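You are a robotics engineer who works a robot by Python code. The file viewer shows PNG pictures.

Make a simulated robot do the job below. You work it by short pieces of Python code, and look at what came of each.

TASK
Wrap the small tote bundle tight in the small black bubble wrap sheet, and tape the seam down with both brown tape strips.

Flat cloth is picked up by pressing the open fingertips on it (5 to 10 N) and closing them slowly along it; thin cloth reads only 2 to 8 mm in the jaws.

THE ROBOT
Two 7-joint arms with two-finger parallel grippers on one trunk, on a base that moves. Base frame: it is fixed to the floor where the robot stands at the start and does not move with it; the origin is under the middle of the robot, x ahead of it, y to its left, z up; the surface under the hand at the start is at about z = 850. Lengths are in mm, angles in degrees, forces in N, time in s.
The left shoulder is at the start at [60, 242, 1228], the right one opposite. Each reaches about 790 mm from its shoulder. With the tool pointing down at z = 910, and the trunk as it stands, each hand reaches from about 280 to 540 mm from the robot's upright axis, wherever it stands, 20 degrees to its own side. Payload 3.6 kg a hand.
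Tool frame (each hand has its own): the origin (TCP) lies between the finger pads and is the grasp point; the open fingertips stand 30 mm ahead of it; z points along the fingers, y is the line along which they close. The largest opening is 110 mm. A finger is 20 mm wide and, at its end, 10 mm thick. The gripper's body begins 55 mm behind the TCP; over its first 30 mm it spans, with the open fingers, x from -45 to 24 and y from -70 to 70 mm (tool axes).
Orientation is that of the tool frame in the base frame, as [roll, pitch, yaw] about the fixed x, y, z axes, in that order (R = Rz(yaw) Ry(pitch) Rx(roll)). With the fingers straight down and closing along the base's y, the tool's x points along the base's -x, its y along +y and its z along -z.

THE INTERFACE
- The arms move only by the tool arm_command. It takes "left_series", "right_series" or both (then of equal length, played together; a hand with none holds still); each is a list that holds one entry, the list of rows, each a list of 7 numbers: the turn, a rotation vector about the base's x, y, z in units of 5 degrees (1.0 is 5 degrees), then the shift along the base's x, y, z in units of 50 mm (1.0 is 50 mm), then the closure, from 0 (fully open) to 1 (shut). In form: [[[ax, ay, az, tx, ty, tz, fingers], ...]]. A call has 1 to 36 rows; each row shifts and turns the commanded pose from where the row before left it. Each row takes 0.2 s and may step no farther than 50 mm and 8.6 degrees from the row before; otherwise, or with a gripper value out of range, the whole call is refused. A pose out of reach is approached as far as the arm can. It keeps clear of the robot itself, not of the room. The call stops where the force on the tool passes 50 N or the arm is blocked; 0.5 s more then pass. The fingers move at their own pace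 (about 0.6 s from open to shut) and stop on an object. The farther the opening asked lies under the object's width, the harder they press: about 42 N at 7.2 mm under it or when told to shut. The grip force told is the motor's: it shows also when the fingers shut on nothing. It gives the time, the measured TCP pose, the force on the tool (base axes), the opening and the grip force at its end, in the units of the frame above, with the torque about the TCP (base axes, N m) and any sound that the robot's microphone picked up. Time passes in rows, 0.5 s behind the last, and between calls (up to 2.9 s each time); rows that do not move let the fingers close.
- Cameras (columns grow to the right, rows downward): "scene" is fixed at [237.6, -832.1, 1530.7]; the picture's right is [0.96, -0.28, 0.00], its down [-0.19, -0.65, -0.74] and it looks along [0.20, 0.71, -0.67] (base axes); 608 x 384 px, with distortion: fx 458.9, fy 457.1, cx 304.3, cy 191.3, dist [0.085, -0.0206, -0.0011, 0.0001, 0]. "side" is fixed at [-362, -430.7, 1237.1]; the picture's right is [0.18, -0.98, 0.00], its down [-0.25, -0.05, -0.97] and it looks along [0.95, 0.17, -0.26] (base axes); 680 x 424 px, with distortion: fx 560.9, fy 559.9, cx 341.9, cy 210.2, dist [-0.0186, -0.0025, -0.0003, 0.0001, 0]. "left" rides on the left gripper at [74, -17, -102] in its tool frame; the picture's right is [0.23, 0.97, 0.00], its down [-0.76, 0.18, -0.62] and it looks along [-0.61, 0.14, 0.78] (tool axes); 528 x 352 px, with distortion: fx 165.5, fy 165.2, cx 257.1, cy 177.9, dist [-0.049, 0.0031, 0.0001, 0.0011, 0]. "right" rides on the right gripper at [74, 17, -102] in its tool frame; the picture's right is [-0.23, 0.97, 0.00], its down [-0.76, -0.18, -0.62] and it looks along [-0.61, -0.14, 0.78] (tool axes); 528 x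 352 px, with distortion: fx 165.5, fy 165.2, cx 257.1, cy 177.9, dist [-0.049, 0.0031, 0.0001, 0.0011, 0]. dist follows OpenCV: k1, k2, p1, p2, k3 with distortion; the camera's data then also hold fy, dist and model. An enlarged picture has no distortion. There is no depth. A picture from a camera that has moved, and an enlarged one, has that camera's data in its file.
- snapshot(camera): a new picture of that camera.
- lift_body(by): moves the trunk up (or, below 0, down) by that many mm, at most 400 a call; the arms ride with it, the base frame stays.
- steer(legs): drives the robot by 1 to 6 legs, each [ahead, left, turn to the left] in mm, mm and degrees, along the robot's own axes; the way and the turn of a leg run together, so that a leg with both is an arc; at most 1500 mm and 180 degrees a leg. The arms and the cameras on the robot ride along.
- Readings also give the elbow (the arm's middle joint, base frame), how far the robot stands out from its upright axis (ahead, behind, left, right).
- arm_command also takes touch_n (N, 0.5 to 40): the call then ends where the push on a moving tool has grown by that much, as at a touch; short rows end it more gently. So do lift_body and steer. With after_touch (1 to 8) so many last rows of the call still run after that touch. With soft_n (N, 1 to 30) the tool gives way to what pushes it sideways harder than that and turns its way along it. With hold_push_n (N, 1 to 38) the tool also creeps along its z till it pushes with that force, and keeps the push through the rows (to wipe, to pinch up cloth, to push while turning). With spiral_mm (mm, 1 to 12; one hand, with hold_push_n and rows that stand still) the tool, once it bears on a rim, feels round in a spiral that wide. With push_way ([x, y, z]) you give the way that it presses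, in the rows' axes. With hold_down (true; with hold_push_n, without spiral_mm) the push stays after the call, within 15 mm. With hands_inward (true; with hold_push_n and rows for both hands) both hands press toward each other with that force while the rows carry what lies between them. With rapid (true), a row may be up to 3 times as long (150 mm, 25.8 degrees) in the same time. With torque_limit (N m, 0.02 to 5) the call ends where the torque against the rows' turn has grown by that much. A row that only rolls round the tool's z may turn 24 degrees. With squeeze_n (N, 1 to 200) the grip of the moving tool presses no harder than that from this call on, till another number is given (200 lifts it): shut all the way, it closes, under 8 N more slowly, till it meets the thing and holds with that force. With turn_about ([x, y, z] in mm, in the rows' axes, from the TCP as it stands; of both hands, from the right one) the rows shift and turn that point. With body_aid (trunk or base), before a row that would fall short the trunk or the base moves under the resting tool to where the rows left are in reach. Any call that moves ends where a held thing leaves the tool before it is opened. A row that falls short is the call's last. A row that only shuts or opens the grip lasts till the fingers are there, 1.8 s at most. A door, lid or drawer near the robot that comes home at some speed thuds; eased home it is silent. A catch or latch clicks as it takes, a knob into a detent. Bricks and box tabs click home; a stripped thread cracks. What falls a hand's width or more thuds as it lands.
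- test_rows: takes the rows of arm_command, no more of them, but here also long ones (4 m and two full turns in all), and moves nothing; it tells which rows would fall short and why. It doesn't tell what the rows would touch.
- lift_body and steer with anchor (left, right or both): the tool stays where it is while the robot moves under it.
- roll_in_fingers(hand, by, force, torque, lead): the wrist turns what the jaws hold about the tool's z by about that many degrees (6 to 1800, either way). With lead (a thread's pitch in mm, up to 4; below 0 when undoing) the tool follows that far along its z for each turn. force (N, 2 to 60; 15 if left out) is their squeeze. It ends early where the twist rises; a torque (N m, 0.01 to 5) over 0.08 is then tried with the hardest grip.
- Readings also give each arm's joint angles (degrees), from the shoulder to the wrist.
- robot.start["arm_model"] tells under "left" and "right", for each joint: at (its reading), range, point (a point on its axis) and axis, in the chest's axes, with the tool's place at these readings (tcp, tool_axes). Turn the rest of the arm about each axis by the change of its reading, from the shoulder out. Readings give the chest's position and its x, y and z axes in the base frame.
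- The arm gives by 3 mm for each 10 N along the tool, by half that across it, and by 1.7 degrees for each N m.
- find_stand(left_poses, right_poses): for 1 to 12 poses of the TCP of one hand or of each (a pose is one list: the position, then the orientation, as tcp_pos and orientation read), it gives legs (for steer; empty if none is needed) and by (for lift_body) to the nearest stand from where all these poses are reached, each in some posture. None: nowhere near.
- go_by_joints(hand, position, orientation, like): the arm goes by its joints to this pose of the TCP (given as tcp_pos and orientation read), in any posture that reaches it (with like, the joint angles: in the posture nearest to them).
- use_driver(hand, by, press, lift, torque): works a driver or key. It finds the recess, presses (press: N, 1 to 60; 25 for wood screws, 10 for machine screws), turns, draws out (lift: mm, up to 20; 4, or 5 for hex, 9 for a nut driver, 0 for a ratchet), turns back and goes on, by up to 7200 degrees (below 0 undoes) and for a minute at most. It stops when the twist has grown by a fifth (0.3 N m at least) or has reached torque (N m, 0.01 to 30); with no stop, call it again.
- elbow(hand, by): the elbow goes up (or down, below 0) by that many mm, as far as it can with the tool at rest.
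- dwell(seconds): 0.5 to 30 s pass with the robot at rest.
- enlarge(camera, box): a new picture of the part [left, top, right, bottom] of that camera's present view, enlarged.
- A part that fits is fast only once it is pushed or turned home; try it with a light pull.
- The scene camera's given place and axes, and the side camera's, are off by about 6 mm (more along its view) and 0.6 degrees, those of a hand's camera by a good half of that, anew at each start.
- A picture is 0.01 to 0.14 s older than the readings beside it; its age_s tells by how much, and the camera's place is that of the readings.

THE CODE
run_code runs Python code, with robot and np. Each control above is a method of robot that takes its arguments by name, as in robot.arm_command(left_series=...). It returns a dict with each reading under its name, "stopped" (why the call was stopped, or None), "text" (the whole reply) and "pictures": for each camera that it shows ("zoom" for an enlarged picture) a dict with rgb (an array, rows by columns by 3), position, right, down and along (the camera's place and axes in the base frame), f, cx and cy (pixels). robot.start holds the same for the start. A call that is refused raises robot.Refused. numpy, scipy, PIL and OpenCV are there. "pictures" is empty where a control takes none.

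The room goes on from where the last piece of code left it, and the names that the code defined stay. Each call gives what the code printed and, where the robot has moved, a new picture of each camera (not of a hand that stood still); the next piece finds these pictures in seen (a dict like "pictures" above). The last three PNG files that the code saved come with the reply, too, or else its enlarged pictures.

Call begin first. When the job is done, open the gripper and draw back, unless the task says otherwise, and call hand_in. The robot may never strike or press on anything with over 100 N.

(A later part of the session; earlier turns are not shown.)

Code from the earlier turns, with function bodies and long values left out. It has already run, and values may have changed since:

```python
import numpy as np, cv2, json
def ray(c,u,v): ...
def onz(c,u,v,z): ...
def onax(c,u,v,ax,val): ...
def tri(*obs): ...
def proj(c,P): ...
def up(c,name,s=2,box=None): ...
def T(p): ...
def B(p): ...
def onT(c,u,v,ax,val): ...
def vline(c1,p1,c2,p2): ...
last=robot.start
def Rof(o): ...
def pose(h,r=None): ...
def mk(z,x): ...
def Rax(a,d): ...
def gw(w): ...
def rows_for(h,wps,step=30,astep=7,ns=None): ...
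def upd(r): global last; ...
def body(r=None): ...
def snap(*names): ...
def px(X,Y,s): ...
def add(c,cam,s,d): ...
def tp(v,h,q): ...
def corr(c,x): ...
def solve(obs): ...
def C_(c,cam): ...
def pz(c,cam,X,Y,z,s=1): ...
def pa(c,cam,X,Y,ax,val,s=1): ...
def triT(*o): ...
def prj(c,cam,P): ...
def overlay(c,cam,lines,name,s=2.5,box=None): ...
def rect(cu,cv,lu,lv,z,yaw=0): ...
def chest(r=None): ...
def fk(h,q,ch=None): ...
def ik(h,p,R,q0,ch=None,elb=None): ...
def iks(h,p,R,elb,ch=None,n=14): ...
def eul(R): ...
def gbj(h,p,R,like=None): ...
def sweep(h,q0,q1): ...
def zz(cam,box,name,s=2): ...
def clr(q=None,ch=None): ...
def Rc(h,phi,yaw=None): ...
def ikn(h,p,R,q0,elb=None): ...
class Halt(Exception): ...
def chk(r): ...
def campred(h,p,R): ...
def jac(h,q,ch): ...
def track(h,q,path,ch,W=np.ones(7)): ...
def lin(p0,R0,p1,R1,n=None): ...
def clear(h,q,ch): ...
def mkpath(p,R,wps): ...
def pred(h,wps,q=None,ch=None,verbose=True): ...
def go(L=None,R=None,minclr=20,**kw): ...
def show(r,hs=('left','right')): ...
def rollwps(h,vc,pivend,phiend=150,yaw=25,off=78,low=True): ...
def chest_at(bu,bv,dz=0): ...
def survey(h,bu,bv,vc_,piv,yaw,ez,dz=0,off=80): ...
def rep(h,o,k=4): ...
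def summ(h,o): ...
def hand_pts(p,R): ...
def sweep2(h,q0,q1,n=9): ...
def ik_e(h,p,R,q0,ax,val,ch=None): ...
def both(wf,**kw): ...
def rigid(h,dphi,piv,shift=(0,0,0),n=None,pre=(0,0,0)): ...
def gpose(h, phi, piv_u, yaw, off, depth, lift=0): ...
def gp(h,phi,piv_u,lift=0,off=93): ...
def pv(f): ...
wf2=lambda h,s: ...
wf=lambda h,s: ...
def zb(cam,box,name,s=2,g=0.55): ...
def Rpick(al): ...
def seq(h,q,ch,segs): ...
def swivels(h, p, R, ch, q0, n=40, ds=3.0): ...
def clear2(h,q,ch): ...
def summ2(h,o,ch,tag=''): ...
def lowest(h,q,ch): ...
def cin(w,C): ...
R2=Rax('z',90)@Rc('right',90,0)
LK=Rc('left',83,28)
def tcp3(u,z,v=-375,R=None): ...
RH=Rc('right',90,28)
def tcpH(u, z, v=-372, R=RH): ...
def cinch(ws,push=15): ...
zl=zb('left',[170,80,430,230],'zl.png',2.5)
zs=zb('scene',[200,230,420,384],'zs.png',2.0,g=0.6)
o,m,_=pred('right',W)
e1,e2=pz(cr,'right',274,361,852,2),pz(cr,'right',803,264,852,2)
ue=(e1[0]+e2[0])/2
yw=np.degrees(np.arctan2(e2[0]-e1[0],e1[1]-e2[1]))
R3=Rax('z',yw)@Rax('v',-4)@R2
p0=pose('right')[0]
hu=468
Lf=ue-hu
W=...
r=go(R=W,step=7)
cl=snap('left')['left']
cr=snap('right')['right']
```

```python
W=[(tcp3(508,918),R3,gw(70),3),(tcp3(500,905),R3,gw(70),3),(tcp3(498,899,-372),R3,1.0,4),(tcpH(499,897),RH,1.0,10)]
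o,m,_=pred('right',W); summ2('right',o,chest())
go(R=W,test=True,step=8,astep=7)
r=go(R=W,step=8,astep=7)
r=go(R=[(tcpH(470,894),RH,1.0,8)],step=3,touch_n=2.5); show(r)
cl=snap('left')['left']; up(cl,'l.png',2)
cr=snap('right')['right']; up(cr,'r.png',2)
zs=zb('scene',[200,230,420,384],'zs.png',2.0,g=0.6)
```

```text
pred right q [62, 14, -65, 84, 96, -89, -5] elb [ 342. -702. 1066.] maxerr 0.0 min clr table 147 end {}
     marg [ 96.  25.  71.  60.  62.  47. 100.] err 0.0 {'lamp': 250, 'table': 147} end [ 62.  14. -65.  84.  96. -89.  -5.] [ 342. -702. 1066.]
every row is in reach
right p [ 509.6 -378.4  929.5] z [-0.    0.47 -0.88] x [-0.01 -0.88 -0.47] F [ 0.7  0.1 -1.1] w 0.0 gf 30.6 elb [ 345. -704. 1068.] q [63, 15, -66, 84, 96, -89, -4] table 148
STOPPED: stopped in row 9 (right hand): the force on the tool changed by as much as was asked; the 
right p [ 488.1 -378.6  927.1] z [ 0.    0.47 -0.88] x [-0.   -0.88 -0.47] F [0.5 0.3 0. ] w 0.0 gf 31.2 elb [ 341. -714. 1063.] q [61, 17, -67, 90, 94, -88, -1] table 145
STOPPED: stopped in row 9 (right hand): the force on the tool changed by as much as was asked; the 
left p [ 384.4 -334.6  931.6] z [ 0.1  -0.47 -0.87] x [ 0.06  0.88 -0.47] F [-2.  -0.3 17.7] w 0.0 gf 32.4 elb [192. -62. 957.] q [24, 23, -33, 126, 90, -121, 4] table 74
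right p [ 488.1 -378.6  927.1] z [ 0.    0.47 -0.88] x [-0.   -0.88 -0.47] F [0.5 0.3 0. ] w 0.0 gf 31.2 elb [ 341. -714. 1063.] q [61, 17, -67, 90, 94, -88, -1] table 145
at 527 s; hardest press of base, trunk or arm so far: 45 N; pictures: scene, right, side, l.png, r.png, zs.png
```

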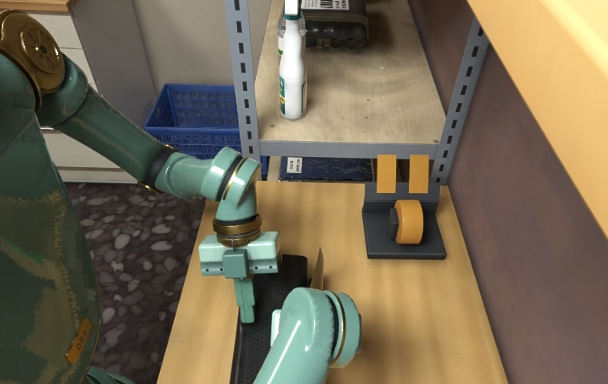

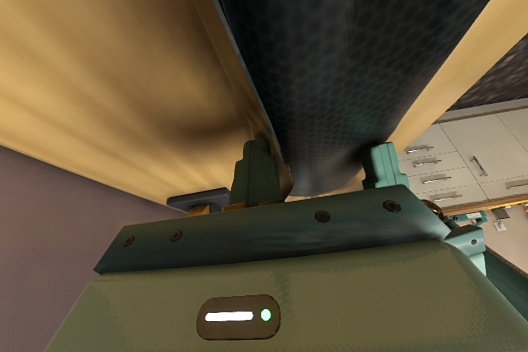

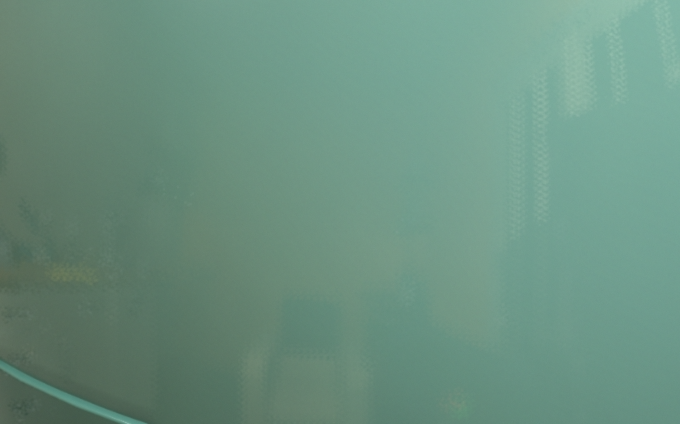

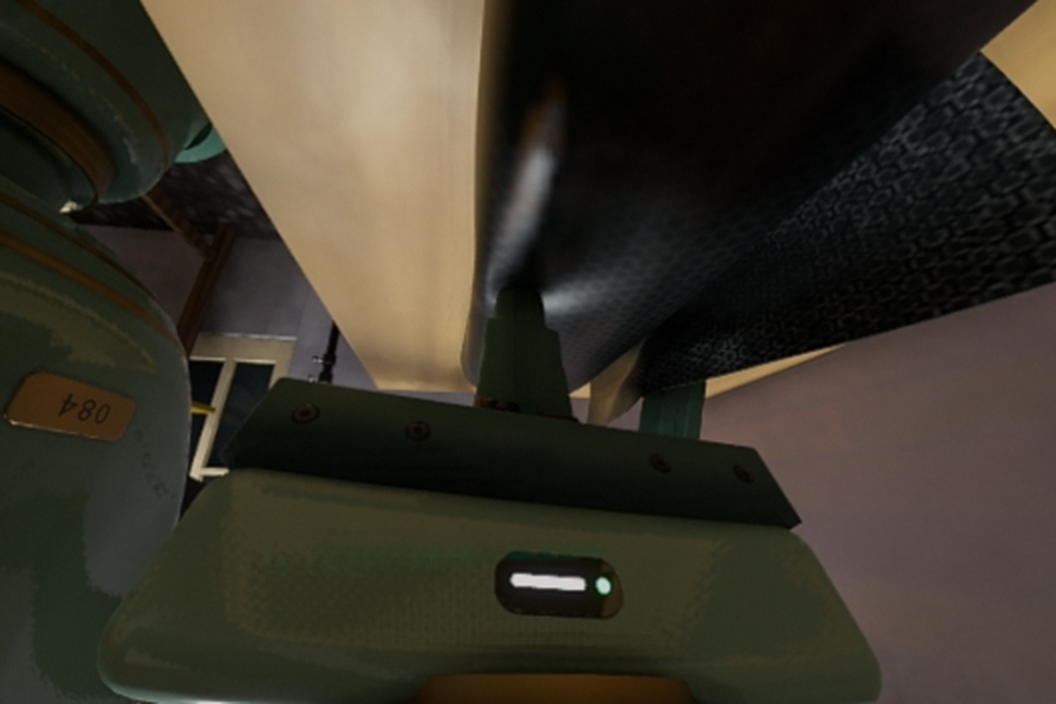

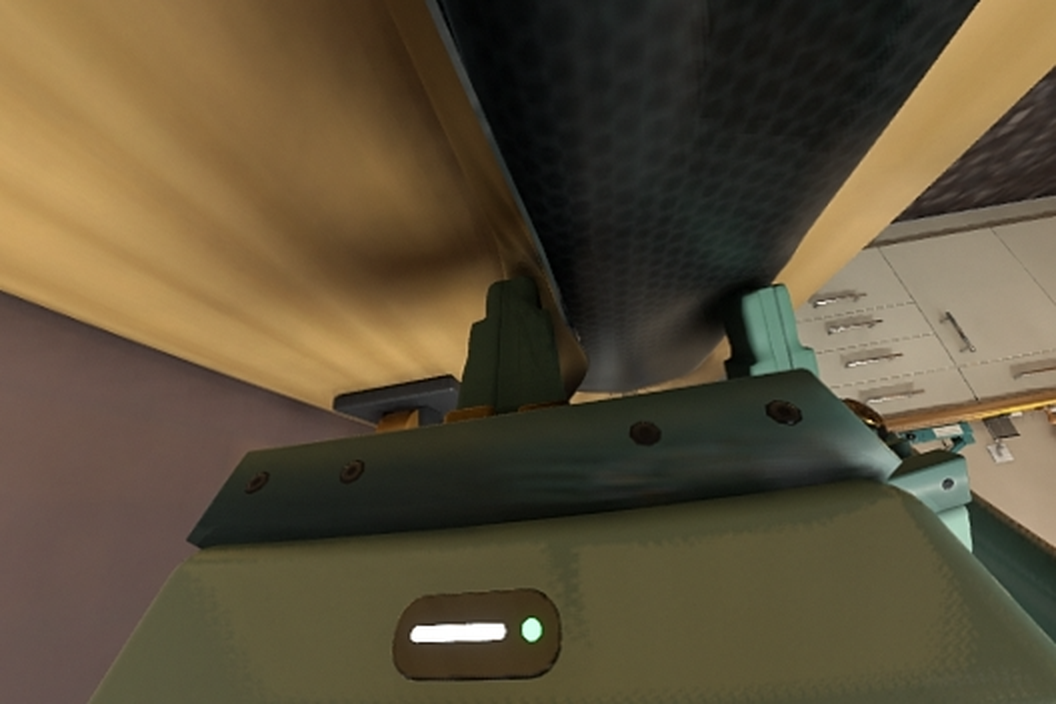

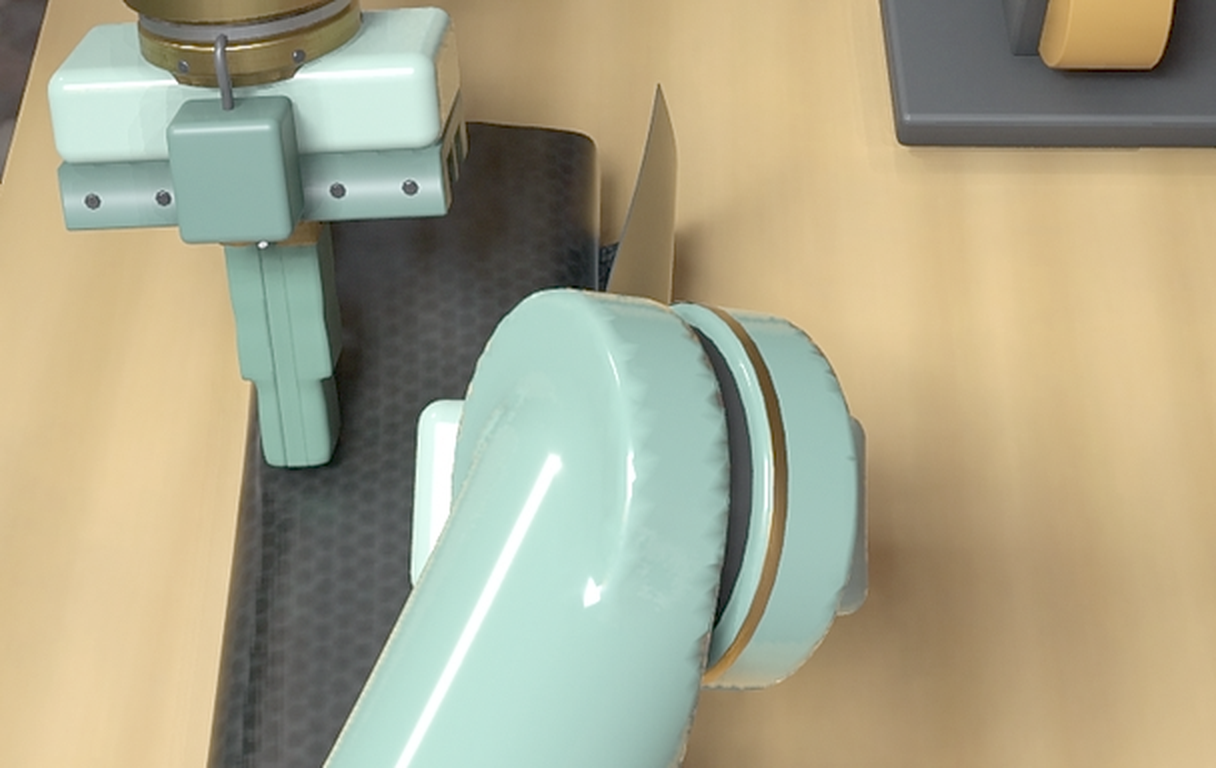

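```python
def pw(x): 
    x=np.array(x,float); return (B(x/np.linalg.norm(x))).tolist()
def wipe(h,d,way,n,f,**kw):
    p0=pose(h)[0]
    W=[(None,None,None,1),(p0+np.array(d,float),None,None,n),(None,None,None,1)]
    return go(**{'L' if h=='left' else 'R':W},step=4,hold_push_n=f,push_way=pw(way),**kw)
print(pw([-1,0,0]),pw([0,0,-1]))
r=wipe('right',[-3,0,6],[-0.87,0,-0.5],3,4)
r=wipe('right',[-7,0,5],[-0.55,0,-0.83],3,5)
r=wipe('right',[-14,0,1],[-0.1,0,-1],5,6,hold_down=True)
show(r)
cl=snap('left')['left']; up(cl,'l.png',2)
cr=snap('right')['right']; up(cr,'r.png',2)
zs=zb('scene',[200,230,420,384],'zs.png',2.0,g=0.6)
```

```text
[-0.953190667792947, 0.3023698907504445, 0.0] [0.0, 0.0, -1.0]
right p [ 482.5 -378.3  930.6] z [ 0.    0.47 -0.88] x [ 0.01 -0.88 -0.47] F [1.9 0.8 0.9] w 0.0 gf 30.8 elb [ 340. -717. 1062.] q [62, 17, -67, 91, 95, -89, 0] table 150
right p [ 478.1 -378.4  935.8] z [ 0.01  0.47 -0.88] x [ 0.01 -0.88 -0.47] F [5.9 0.3 2. ] w 0.0 gf 30.3 elb [ 338. -719. 1063.] q [62, 18, -68, 94, 95, -89, 2] table 155
right p [ 463.  -379.   937.5] z [ 0.    0.47 -0.88] x [ 0.01 -0.88 -0.47] F [2.7 0.8 5.4] w 0.0 gf 30.5 elb [ 336. -725. 1062.] q [61, 19, -68, 97, 94, -90, 4] table 157
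left p [ 383.8 -334.7  931.6] z [ 0.1  -0.47 -0.87] x [ 0.06  0.88 -0.47] F [-3.1 -0.1 16.9] w 0.0 gf 32.8 elb [192. -62. 957.] q [24, 23, -33, 126, 90, -121, 4] table 74
right p [ 463.  -379.   937.5] z [ 0.    0.47 -0.88] x [ 0.01 -0.88 -0.47] F [2.7 0.8 5.4] w 0.0 gf 30.5 elb [ 336. -725. 1062.] q [61, 19, -68, 97, 94, -90, 4] table 157
at 531 s; hardest press of base, trunk or arm so far: 45 N; pictures: scene, right, side, l.png, r.png, zs.png
```

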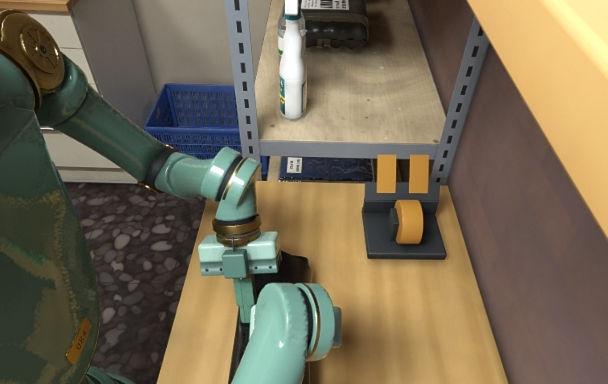

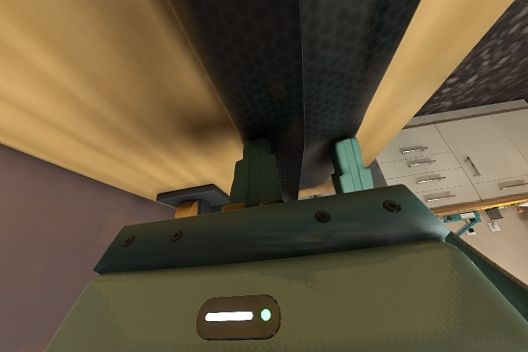

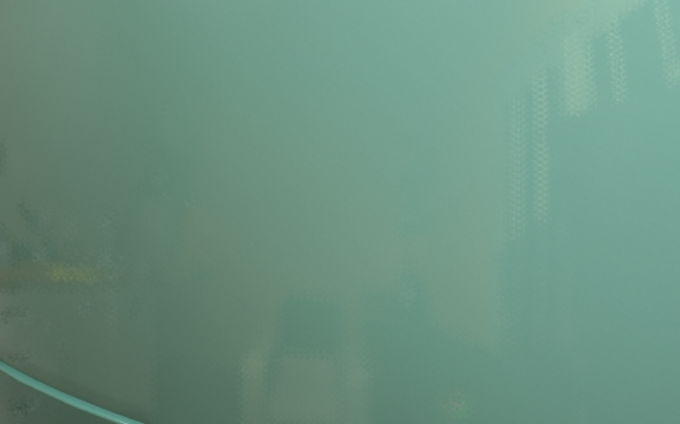

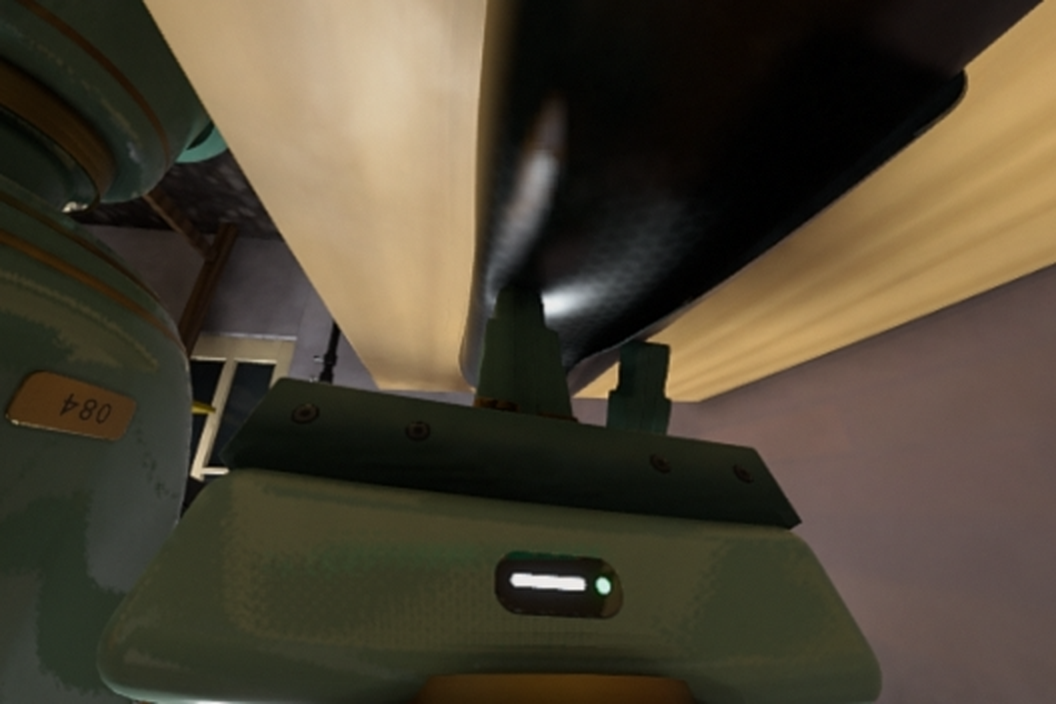

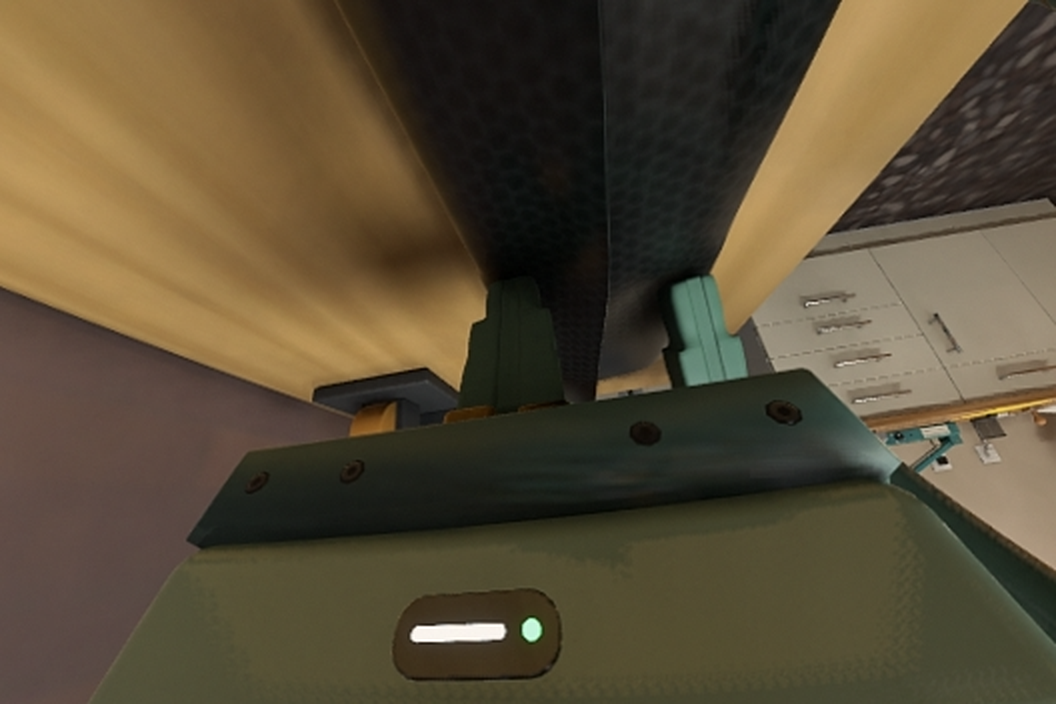

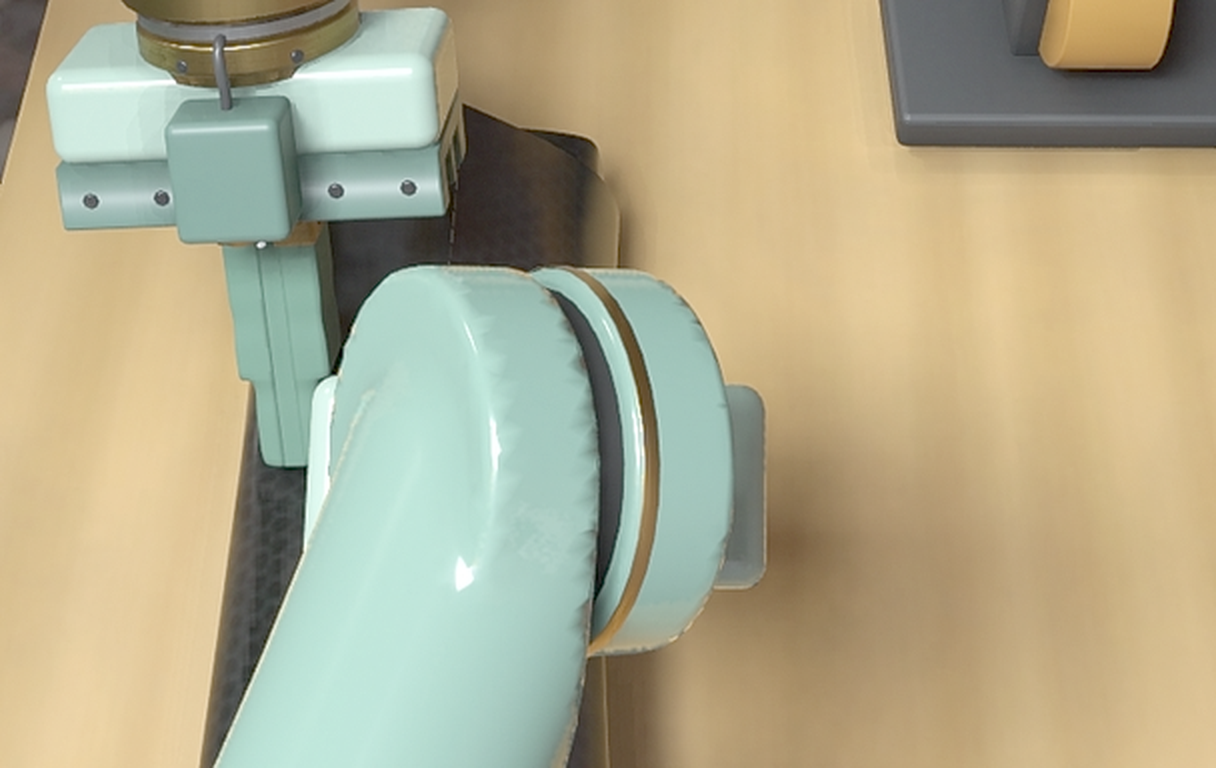

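```python
print('edge',[pz(cr,'right',*p,909,2).round(1) for p in [(598,0),(605,150),(609,285),(597,390)]])
r=wipe('right',[-16,0,0],[0,0,-1],6,9,hold_down=True)
show(r)
cr=snap('right')['right']; up(cr,'r.png',2)
zl=zb('left',[230,0,528,200],'zl.png',2.5,g=0.45)
zs=zb('scene',[200,230,420,384],'zs.png',2.0,g=0.6)
```

```text
edge [array([ 427.8, -455.2,  909. ]), array([ 425. , -423.6,  909. ]), array([ 419.4, -359.1,  909. ]), array([ 417.9, -199.2,  909. ])]
right p [ 446.1 -379.5  936.7] z [ 0.01  0.47 -0.88] x [ 0.01 -0.88 -0.47] F [3.9 0.5 8.7] w 0.0 gf 30.5 elb [ 332. -732. 1058.] q [60, 20, -69, 101, 93, -89, 7] table 156
left p [ 383.8 -334.7  931.6] z [ 0.1  -0.47 -0.87] x [ 0.06  0.88 -0.47] F [-3.9  0.5 17.3] w 0.0 gf 32.8 elb [192. -62. 957.] q [24, 23, -33, 126, 90, -121, 4] table 74
right p [ 446.1 -379.5  936.7] z [ 0.01  0.47 -0.88] x [ 0.01 -0.88 -0.47] F [3.9 0.5 8.7] w 0.0 gf 30.5 elb [ 332. -732. 1058.] q [60, 20, -69, 101, 93, -89, 7] table 156
at 533 s; hardest press of base, trunk or arm so far: 45 N; pictures: scene, right, side, r.png, zl.png, zs.png
```

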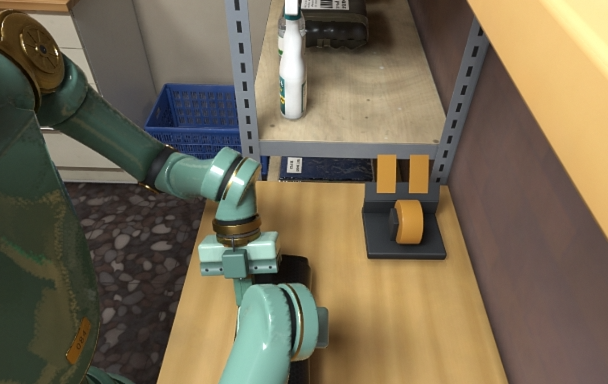

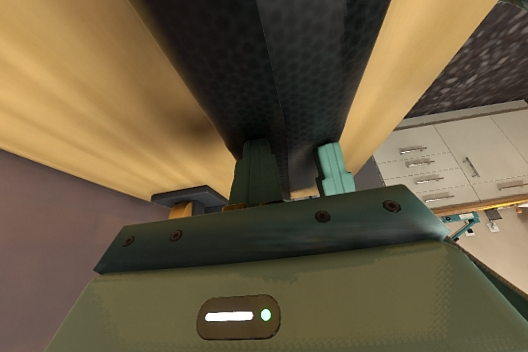

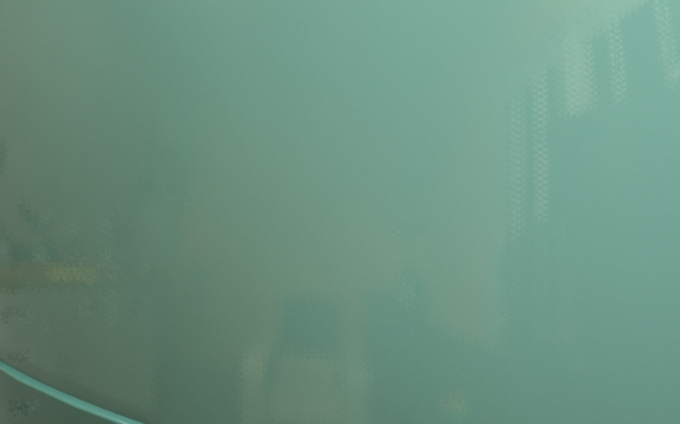

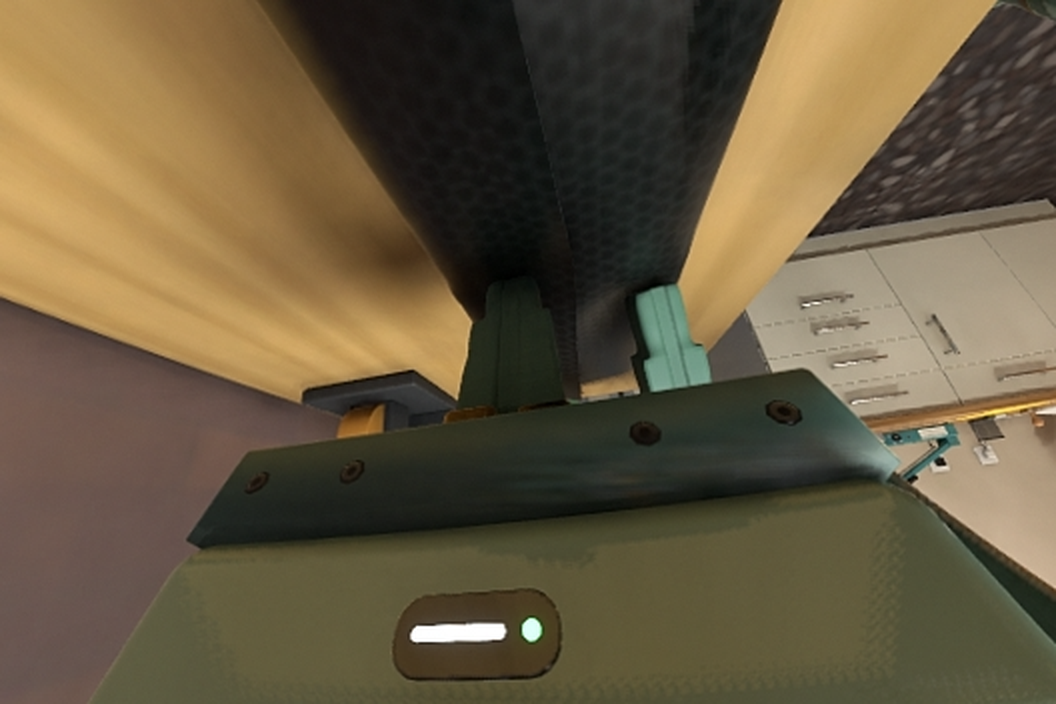

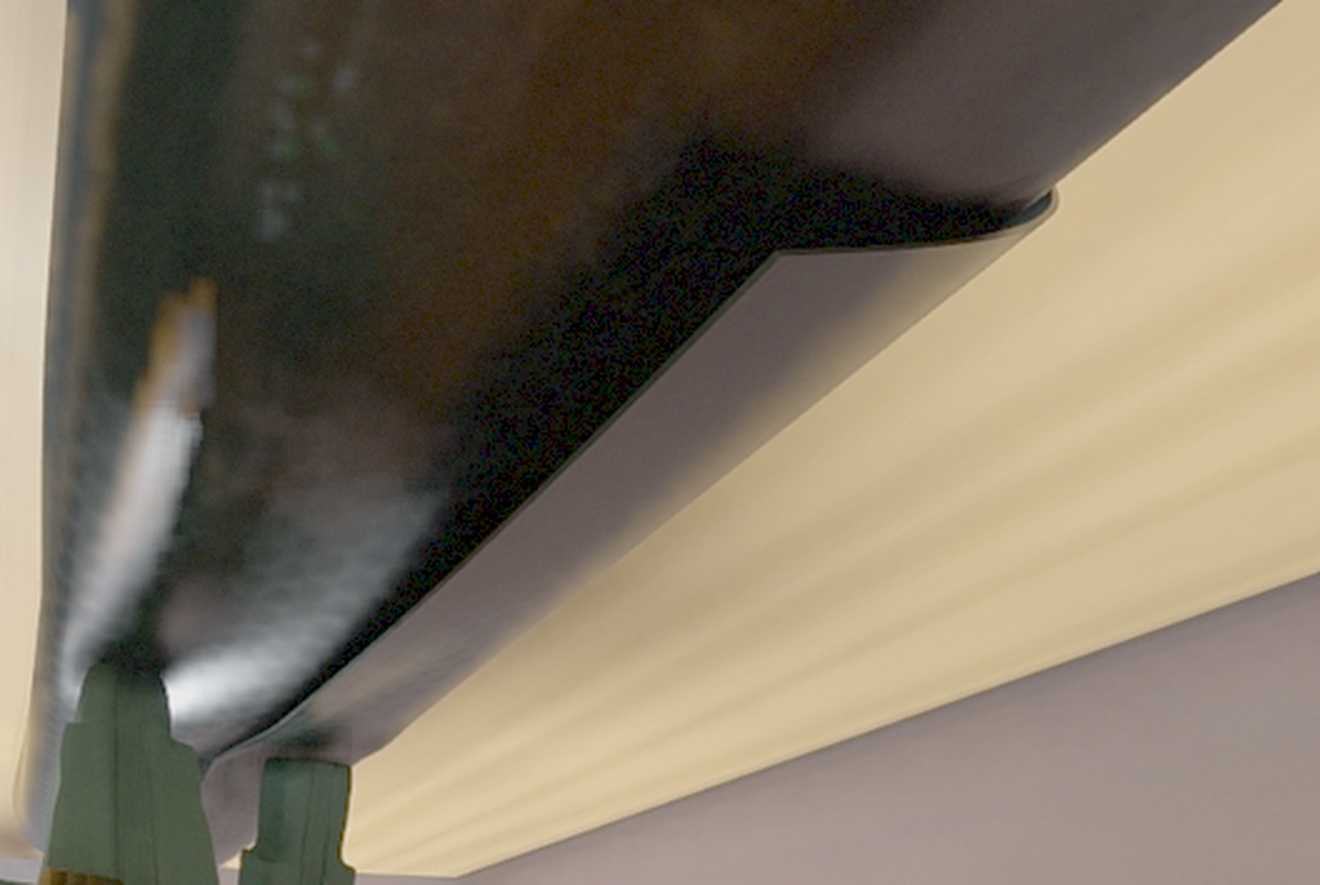

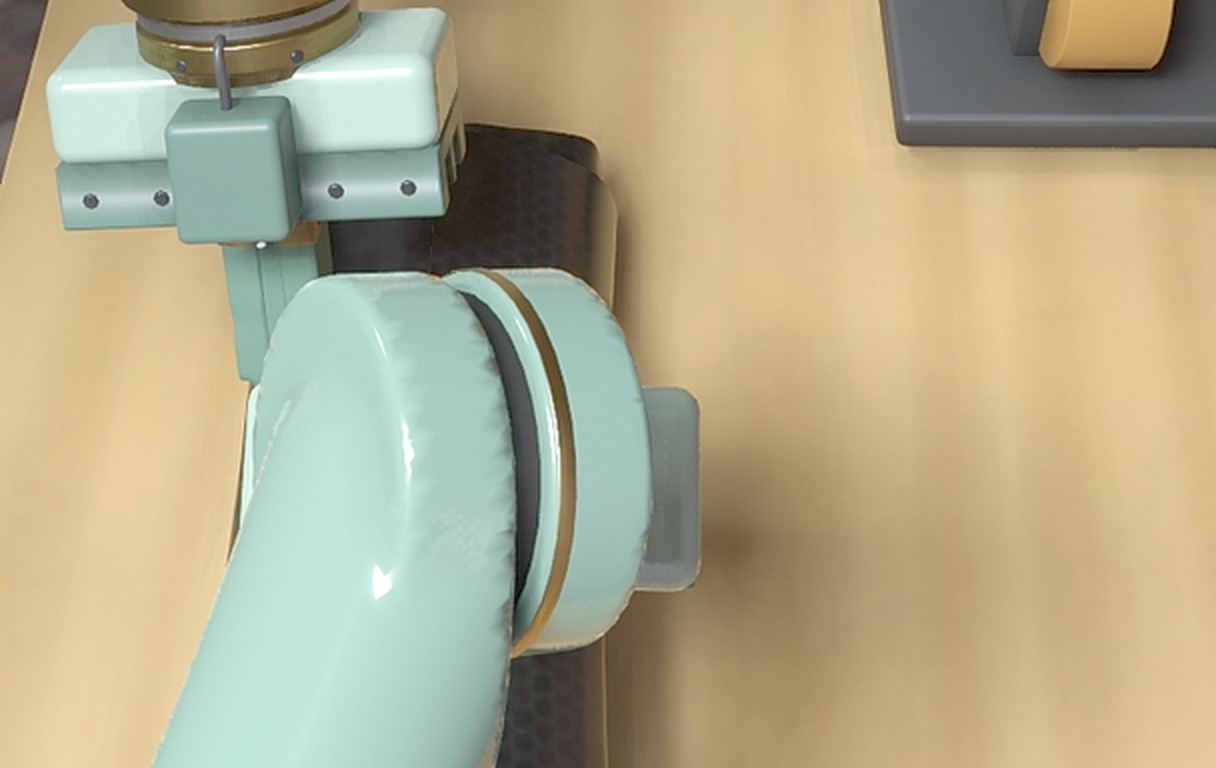

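```python
r=wipe('right',[-9,0,0],[0,0,-1],5,16,hold_down=True)
show(r)
r=wipe('right',[0,0,0],[0,0,-1],1,16,hold_down=True)
pL=pose('left')[0]
W=[(pL+[0,1,9],LK,1.0,3),(pL+[0,12,35],LK,1.0,2),([420,-205,962],Rc('left',90,22),0.0,3),([422,-178,925],Rc('left',90,28),0.0,3)]
o,m,_=pred('left',W); summ2('left',o,chest())
r=go(L=W,step=20); show(r)
zl=zb('left',[150,60,410,210],'zl.png',2.5,g=0.5)
cr=snap('right')['right']; up(cr,'r.png',2)
zs=zb('scene',[200,230,420,384],'zs.png',2.0,g=0.5)
```

```text
right p [ 441.2 -379.8  936.7] z [ 0.01  0.47 -0.88] x [ 0.01 -0.88 -0.47] F [ 8.4 -1.4 16. ] w 0.0 gf 30.2 elb [ 334. -733. 1056.] q [60, 21, -69, 103, 92, -89, 8] table 155
left p [ 383.6 -334.8  931.5] z [ 0.1  -0.47 -0.87] x [ 0.06  0.88 -0.47] F [-3.8  0.9 18. ] w 0.0 gf 33.1 elb [192. -62. 957.] q [24, 23, -33, 126, 90, -121, 4] table 75
right p [ 441.2 -379.8  936.7] z [ 0.01  0.47 -0.88] x [ 0.01 -0.88 -0.47] F [ 8.4 -1.4 16. ] w 0.0 gf 30.2 elb [ 334. -733. 1056.] q [60, 21, -69, 103, 92, -89, 8] table 155
right p [ 440.9 -379.8  936.7] z [ 0.01  0.47 -0.88] x [ 0.01 -0.88 -0.47] F [ 9.2 -1.9 15.4] w 0.0 gf 30.9 elb [ 329. -734. 1059.] q [60, 21, -69, 103, 91, -89, 8] table 155
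 pred left q [22, 38, -14, 113, 112, -123, -13] elb [171.  19. 996.] maxerr 0.0 min clr shelf 26 end {'shelf': 26}
     marg [ 88.  46. 113.  14.  48.  37. 159.] err 0.0 {'upright': 26, 'upboard': 143, 'table': 75} end [  22.   38.  -14.  113.  112. -123.  -13.] [171.  19. 996.]
left p [ 424.6 -176.1  919.3] z [ 0.   -0.47 -0.88] x [ 0.    0.88 -0.47] F [ 0.   0.2 -0.9] w 110.2 gf 0.1 elb [171.  18. 994.] q [21, 38, -14, 113, 110, -122, -14] shelf 26
left p [ 424.6 -176.1  919.3] z [ 0.   -0.47 -0.88] x [ 0.    0.88 -0.47] F [ 0.   0.2 -0.9] w 110.2 gf 0.1 elb [171.  18. 994.] q [21, 38, -14, 113, 110, -122, -14] shelf 26
right p [ 438.5 -378.5  935. ] z [ 0.    0.47 -0.88] x [ 0.01 -0.88 -0.47] F [ 3.1 -0.9 17.6] w 0.0 gf 30.8 elb [ 329. -734. 1057.] q [60, 21, -70, 103, 92, -89, 8] table 154
at 539 s; hardest press of base, trunk or arm so far: 45 N; pictures: scene, right, left, side, zl.png, r.png, zs.png
```

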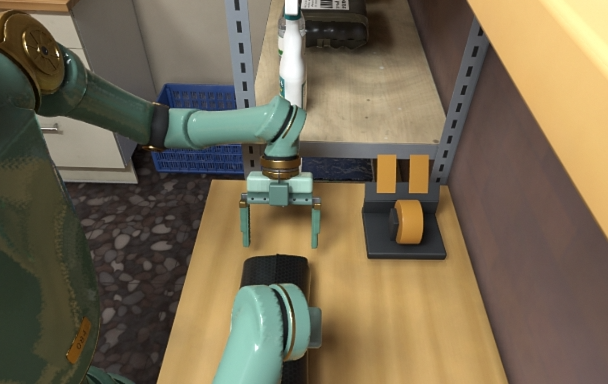

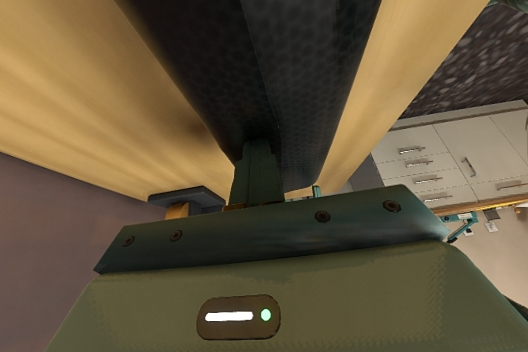

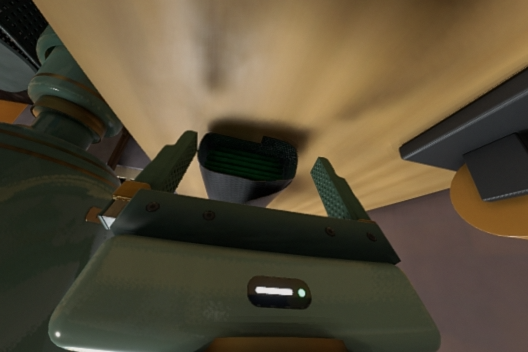

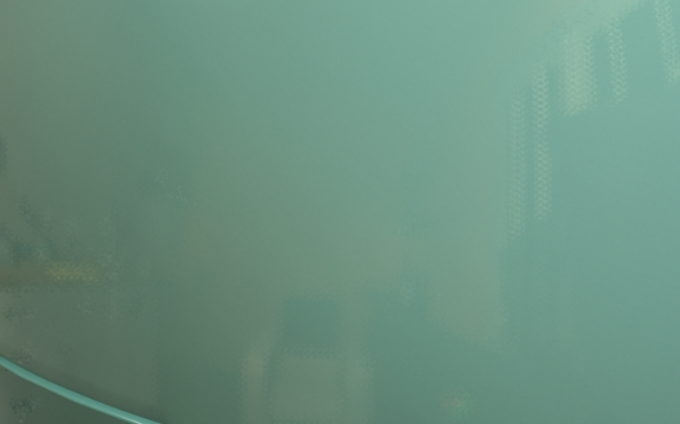

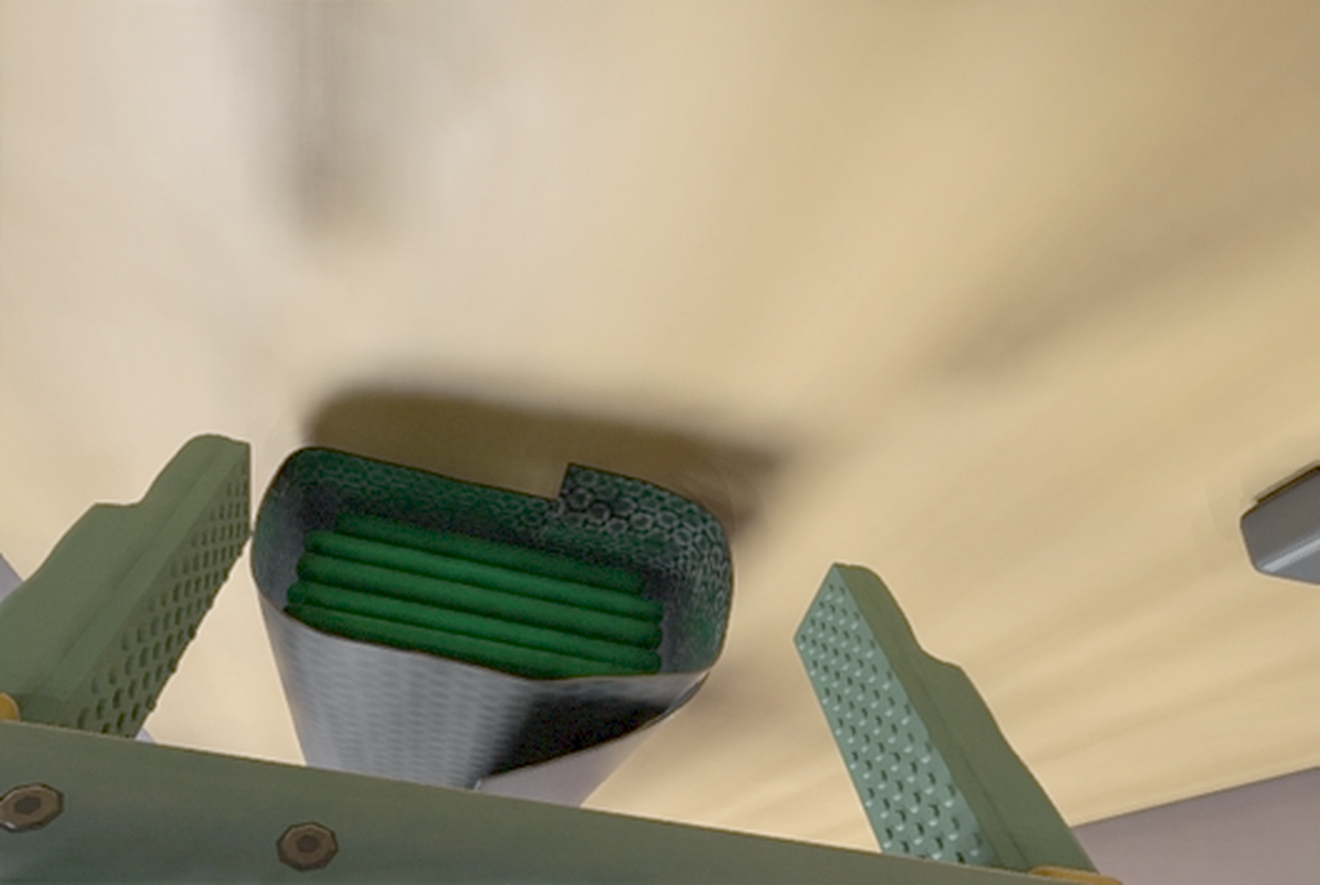

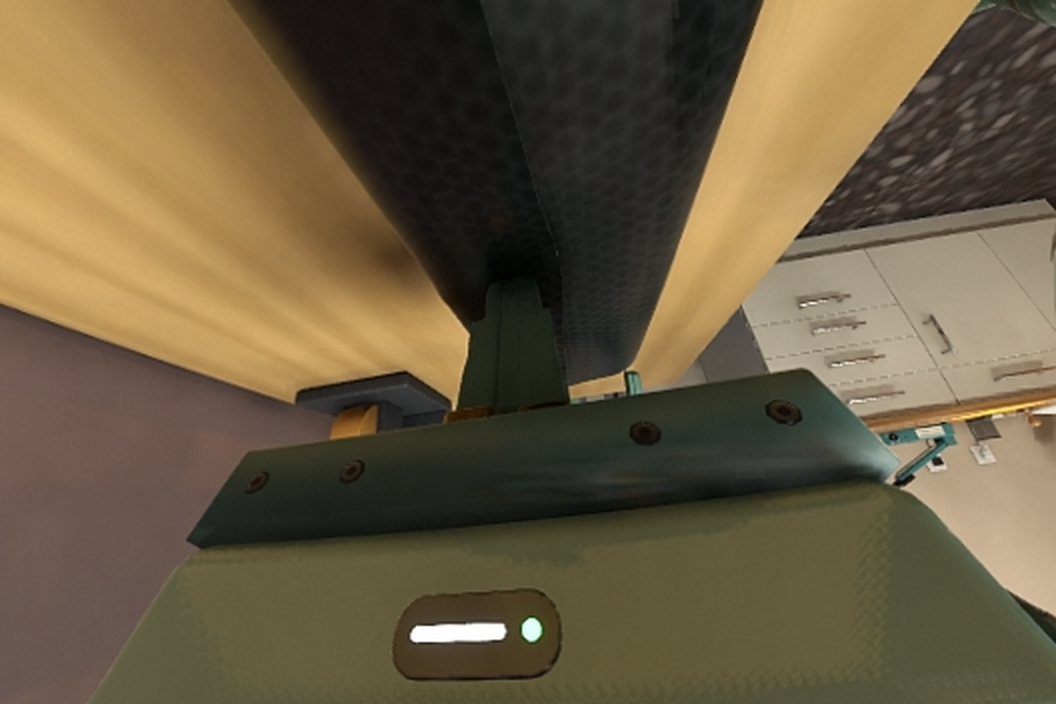

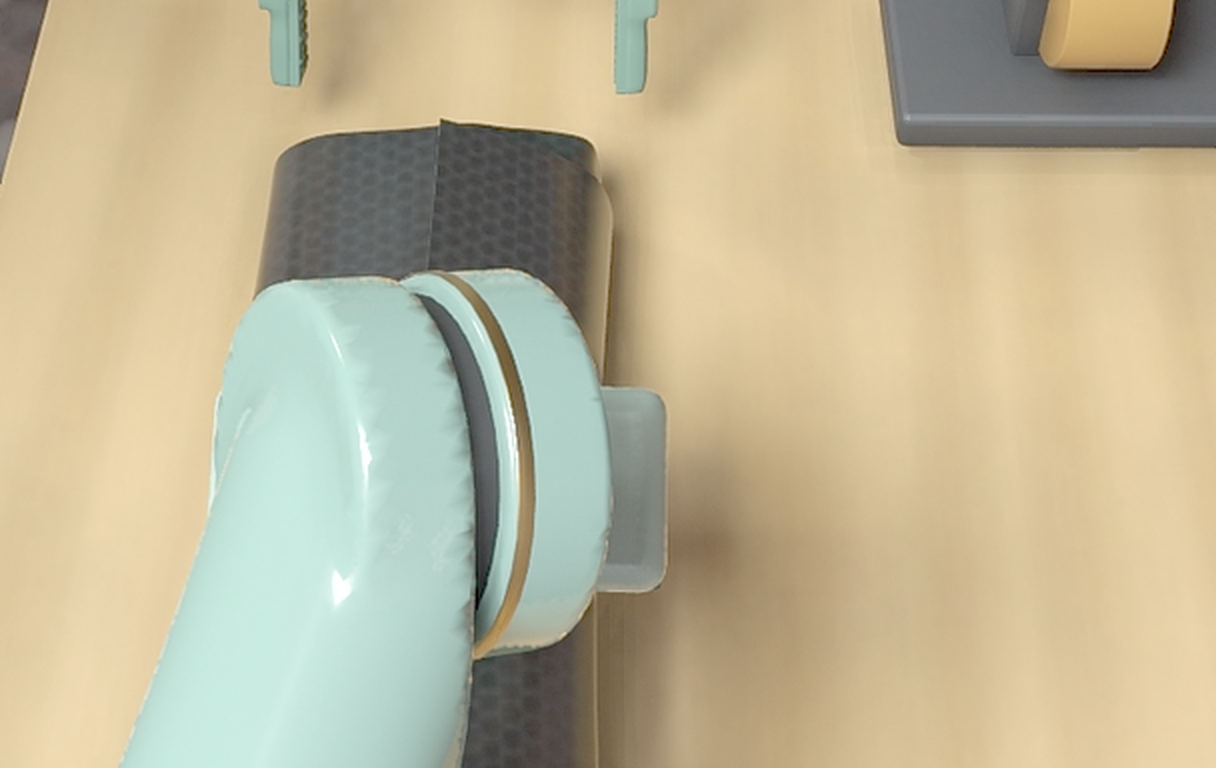

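```python
print('seam',[pz(cr,'right',*p,908,2).round(1) for p in [(483,0),(520,130),(557,250),(561,320)]])
r=upd(robot.elbow(hand='left',by=-35)); show(r)
al=30
Rv=Rax('z',-45)@Rpick(al)
W=[([430,-200,975],Rc('left',90,24),gw(50),2),([500,-200,1030],Rv,gw(50),3),([590,-60,1060],Rpick(al),gw(50),3),([612,-34,1040],Rpick(al),gw(50),2),([612,-34,990],Rpick(al),gw(50),2)]
o,m,_=pred('left',W); summ2('left',o,chest())
print([(round(clear2('left',x[0],chest())['upright']),int(x[0][5])) for x in o])
```

```text
seam [array([ 425. , -460.8,  908. ]), array([ 422.5, -435.6,  908. ]), array([ 416.6, -389.6,  908. ]), array([ 418.1, -336.7,  908. ])]
left p [ 424.5 -176.2  919.7] z [ 0.   -0.47 -0.88] x [ 0.    0.88 -0.47] F [ 0.9  0.2 -0.3] w 110.2 gf 0.0 elb [168. -27. 962.] q [19, 27, -5, 113, 115, -141, -7] shelf 46
right p [ 438.3 -378.6  935.1] z [ 0.    0.47 -0.88] x [ 0.01 -0.88 -0.47] F [ 3.  -0.3 14.7] w 0.0 gf 30.6 elb [ 328. -737. 1056.] q [60, 21, -70, 103, 92, -89, 8] table 156
 pred left q [41, 30, -8, 90, 67, -112, 43] elb [ 259.  -15. 1025.] maxerr 0.0 min clr shelf -1 end {'shelf': 3}
     marg [ 88.  52. 130.  25.  42.  23. 111.] err 0.0 {'upright': -1, 'upboard': 34, 'table': 94} end [  41.   30.   -8.   90.   67. -112.   43.] [ 259.  -15. 1025.]
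[(45, -140), (42, -140), (36, -140), (36, -138), (36, -137), (37, -135), (38, -134), (39, -133), (39, -132), (39, -131), (33, -131), (28, -131), (22, -131), (17, -131), (12, -131), (8, -130), (4, -130), (2, -130), (-1, -122), (1, -117), (3, -112)]
at 540 s; hardest press of base, trunk or arm so far: 45 N; pictures: scene, side
```

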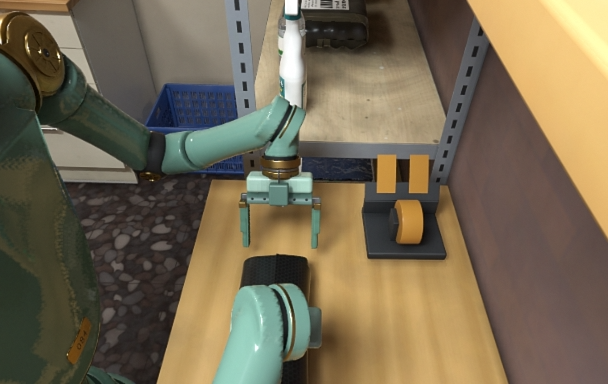

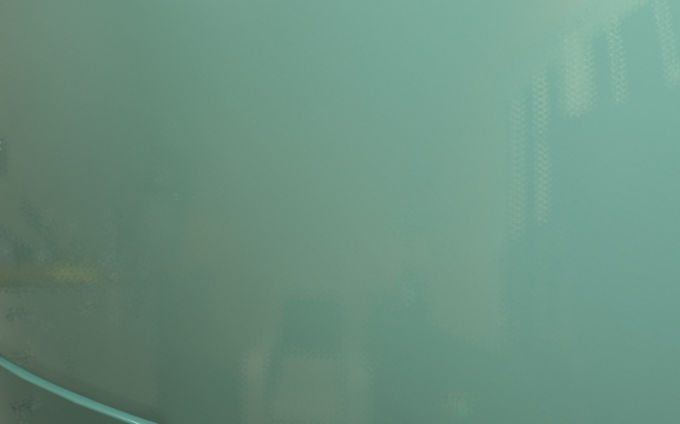

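```python
W=[([430,-200,975],Rc('left',90,24),gw(50),2),([500,-200,1025],Rv,gw(50),3),([530,-180,1035],Rpick(al),gw(50),3)]
o,m,_=pred('left',W); summ2('left',o,chest())
r=go(L=W,step=25)
q=np.array(last['left_joint angles']); p,R=pose('left')
S=swivels('left',p,R,chest(),q,n=25)
for s in S[::3]:
    e=fk('left',s,chest())[2][3]
    if e[2]<last['left_elbow'][2]+5:
        o=track('left',s,mkpath(p,R,[([600,-50,1055],Rpick(al),None,1),([612,-34,990],Rpick(al),None,1)]),chest())
        print(s.round(0),e.round(0),end=''); summ2('left',o,chest())
```

```text
pred left q [42, 28, -24, 118, 84, -141, 90] elb [ 265.  -32. 1018.] maxerr 0.0 min clr shelf 36 end {'shelf': 41}
     marg [ 88.  51. 123.  24.  42.  23.  82.] err 0.0 {'upright': 36, 'upboard': 125, 'table': 94} end [  42.   28.  -24.  118.   84. -141.   90.] [ 265.  -32. 1018.]
left p [ 528.9 -180.1 1035.4] z [ 0.5   0.01 -0.87] x [-0.87 -0.01 -0.5 ] F [ 0.1  0.  -1.1] w 50.0 gf 0.0 elb [ 267.  -22. 1028.] q [44, 30, -27, 119, 86, -139, 92] shelf 31
[  45.   32.  -29.  119.   85. -137.   92.] [ 267.  -14. 1033.]     marg [109.  56. 121.  28.  80.  29.  85.] err 0.0 {'upright': -14, 'upboard': 40, 'table': 135} end [  43.   34.  -13.   90.   70. -108.   46.] [ 255.    4. 1037.]
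[  42.   27.  -24.  119.   85. -143.   91.] [ 265.  -35. 1017.]     marg [108.  51. 126.  28.  80.  24.  86.] err 0.0 {'upright': -1, 'upboard': 40, 'table': 120} end [  42.   31.   -9.   90.   67. -111.   44.] [ 258.  -11. 1027.]
[  40.   22.  -19.  119.   84. -148.   90.] [ 263.  -57. 1002.]     marg [106.  46. 130.  28.  81.  19.  88.] err 0.0 {'upright': 11, 'upboard': 40, 'table': 106} end [  41.   28.   -5.   90.   65. -114.   42.] [ 261.  -25. 1020.]
[  38.   17.  -15.  119.   83. -153.   88.] [261. -83. 990.]     marg [105.  41. 135.  28.  82.  14.  89.] err 0.0 {'upright': 18, 'upboard': 40, 'table': 95} end [  41.   25.   -2.   90.   64. -115.   40.] [ 263.  -36. 1015.]
[  37.   11.  -11.  119.   81. -158.   86.] [ 259. -110.  981.]     marg [104.  36. 138.  28.  84.   9.  91.] err 0.0 {'upright': 23, 'upboard': 40, 'table': 86} end [  41.   23.   -0.   90.   62. -117.   39.] [ 265.  -44. 1012.]
[  36.    6.   -7.  119.   78. -162.   82.] [ 257. -138.  975.]     marg [103.  32. 142.  28.  86.   6.  94.] err 0.0 {'upright': 26, 'upboard': 40, 'table': 81} end [  41.   22.    1.   90.   61. -117.   38.] [ 267.  -50. 1010.]
[  35.    1.   -4.  119.   74. -163.   78.] [ 256. -163.  973.]     marg [103.  27. 143.  28.  89.   5.  97.] err 0.0 {'upright': 30, 'upboard': 40, 'table': 78} end [  41.   21.    2.   90.   60. -118.   38.] [ 268.  -56. 1008.]
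[  35.   -3.   -1.  119.   69. -162.   72.] [ 255. -184.  973.]     marg [103.  23. 141.  28.  93.   4. 102.] err 0.0 {'upright': 33, 'upboard': 40, 'table': 77} end [  41.   19.    4.   90.   59. -119.   37.] [ 270.  -62. 1006.]
[  35.   -7.    2.  119.   64. -161.   66.] [ 255. -202.  974.]     marg [103.  19. 139.  28.  96.   5. 107.] err 0.0 {'upright': 38, 'upboard': 40, 'table': 78} end [  41.   17.    6.   90.   58. -120.   35.] [ 272.  -70. 1004.]
at 544 s; hardest press of base, trunk or arm so far: 45 N; pictures: scene, left, side
```

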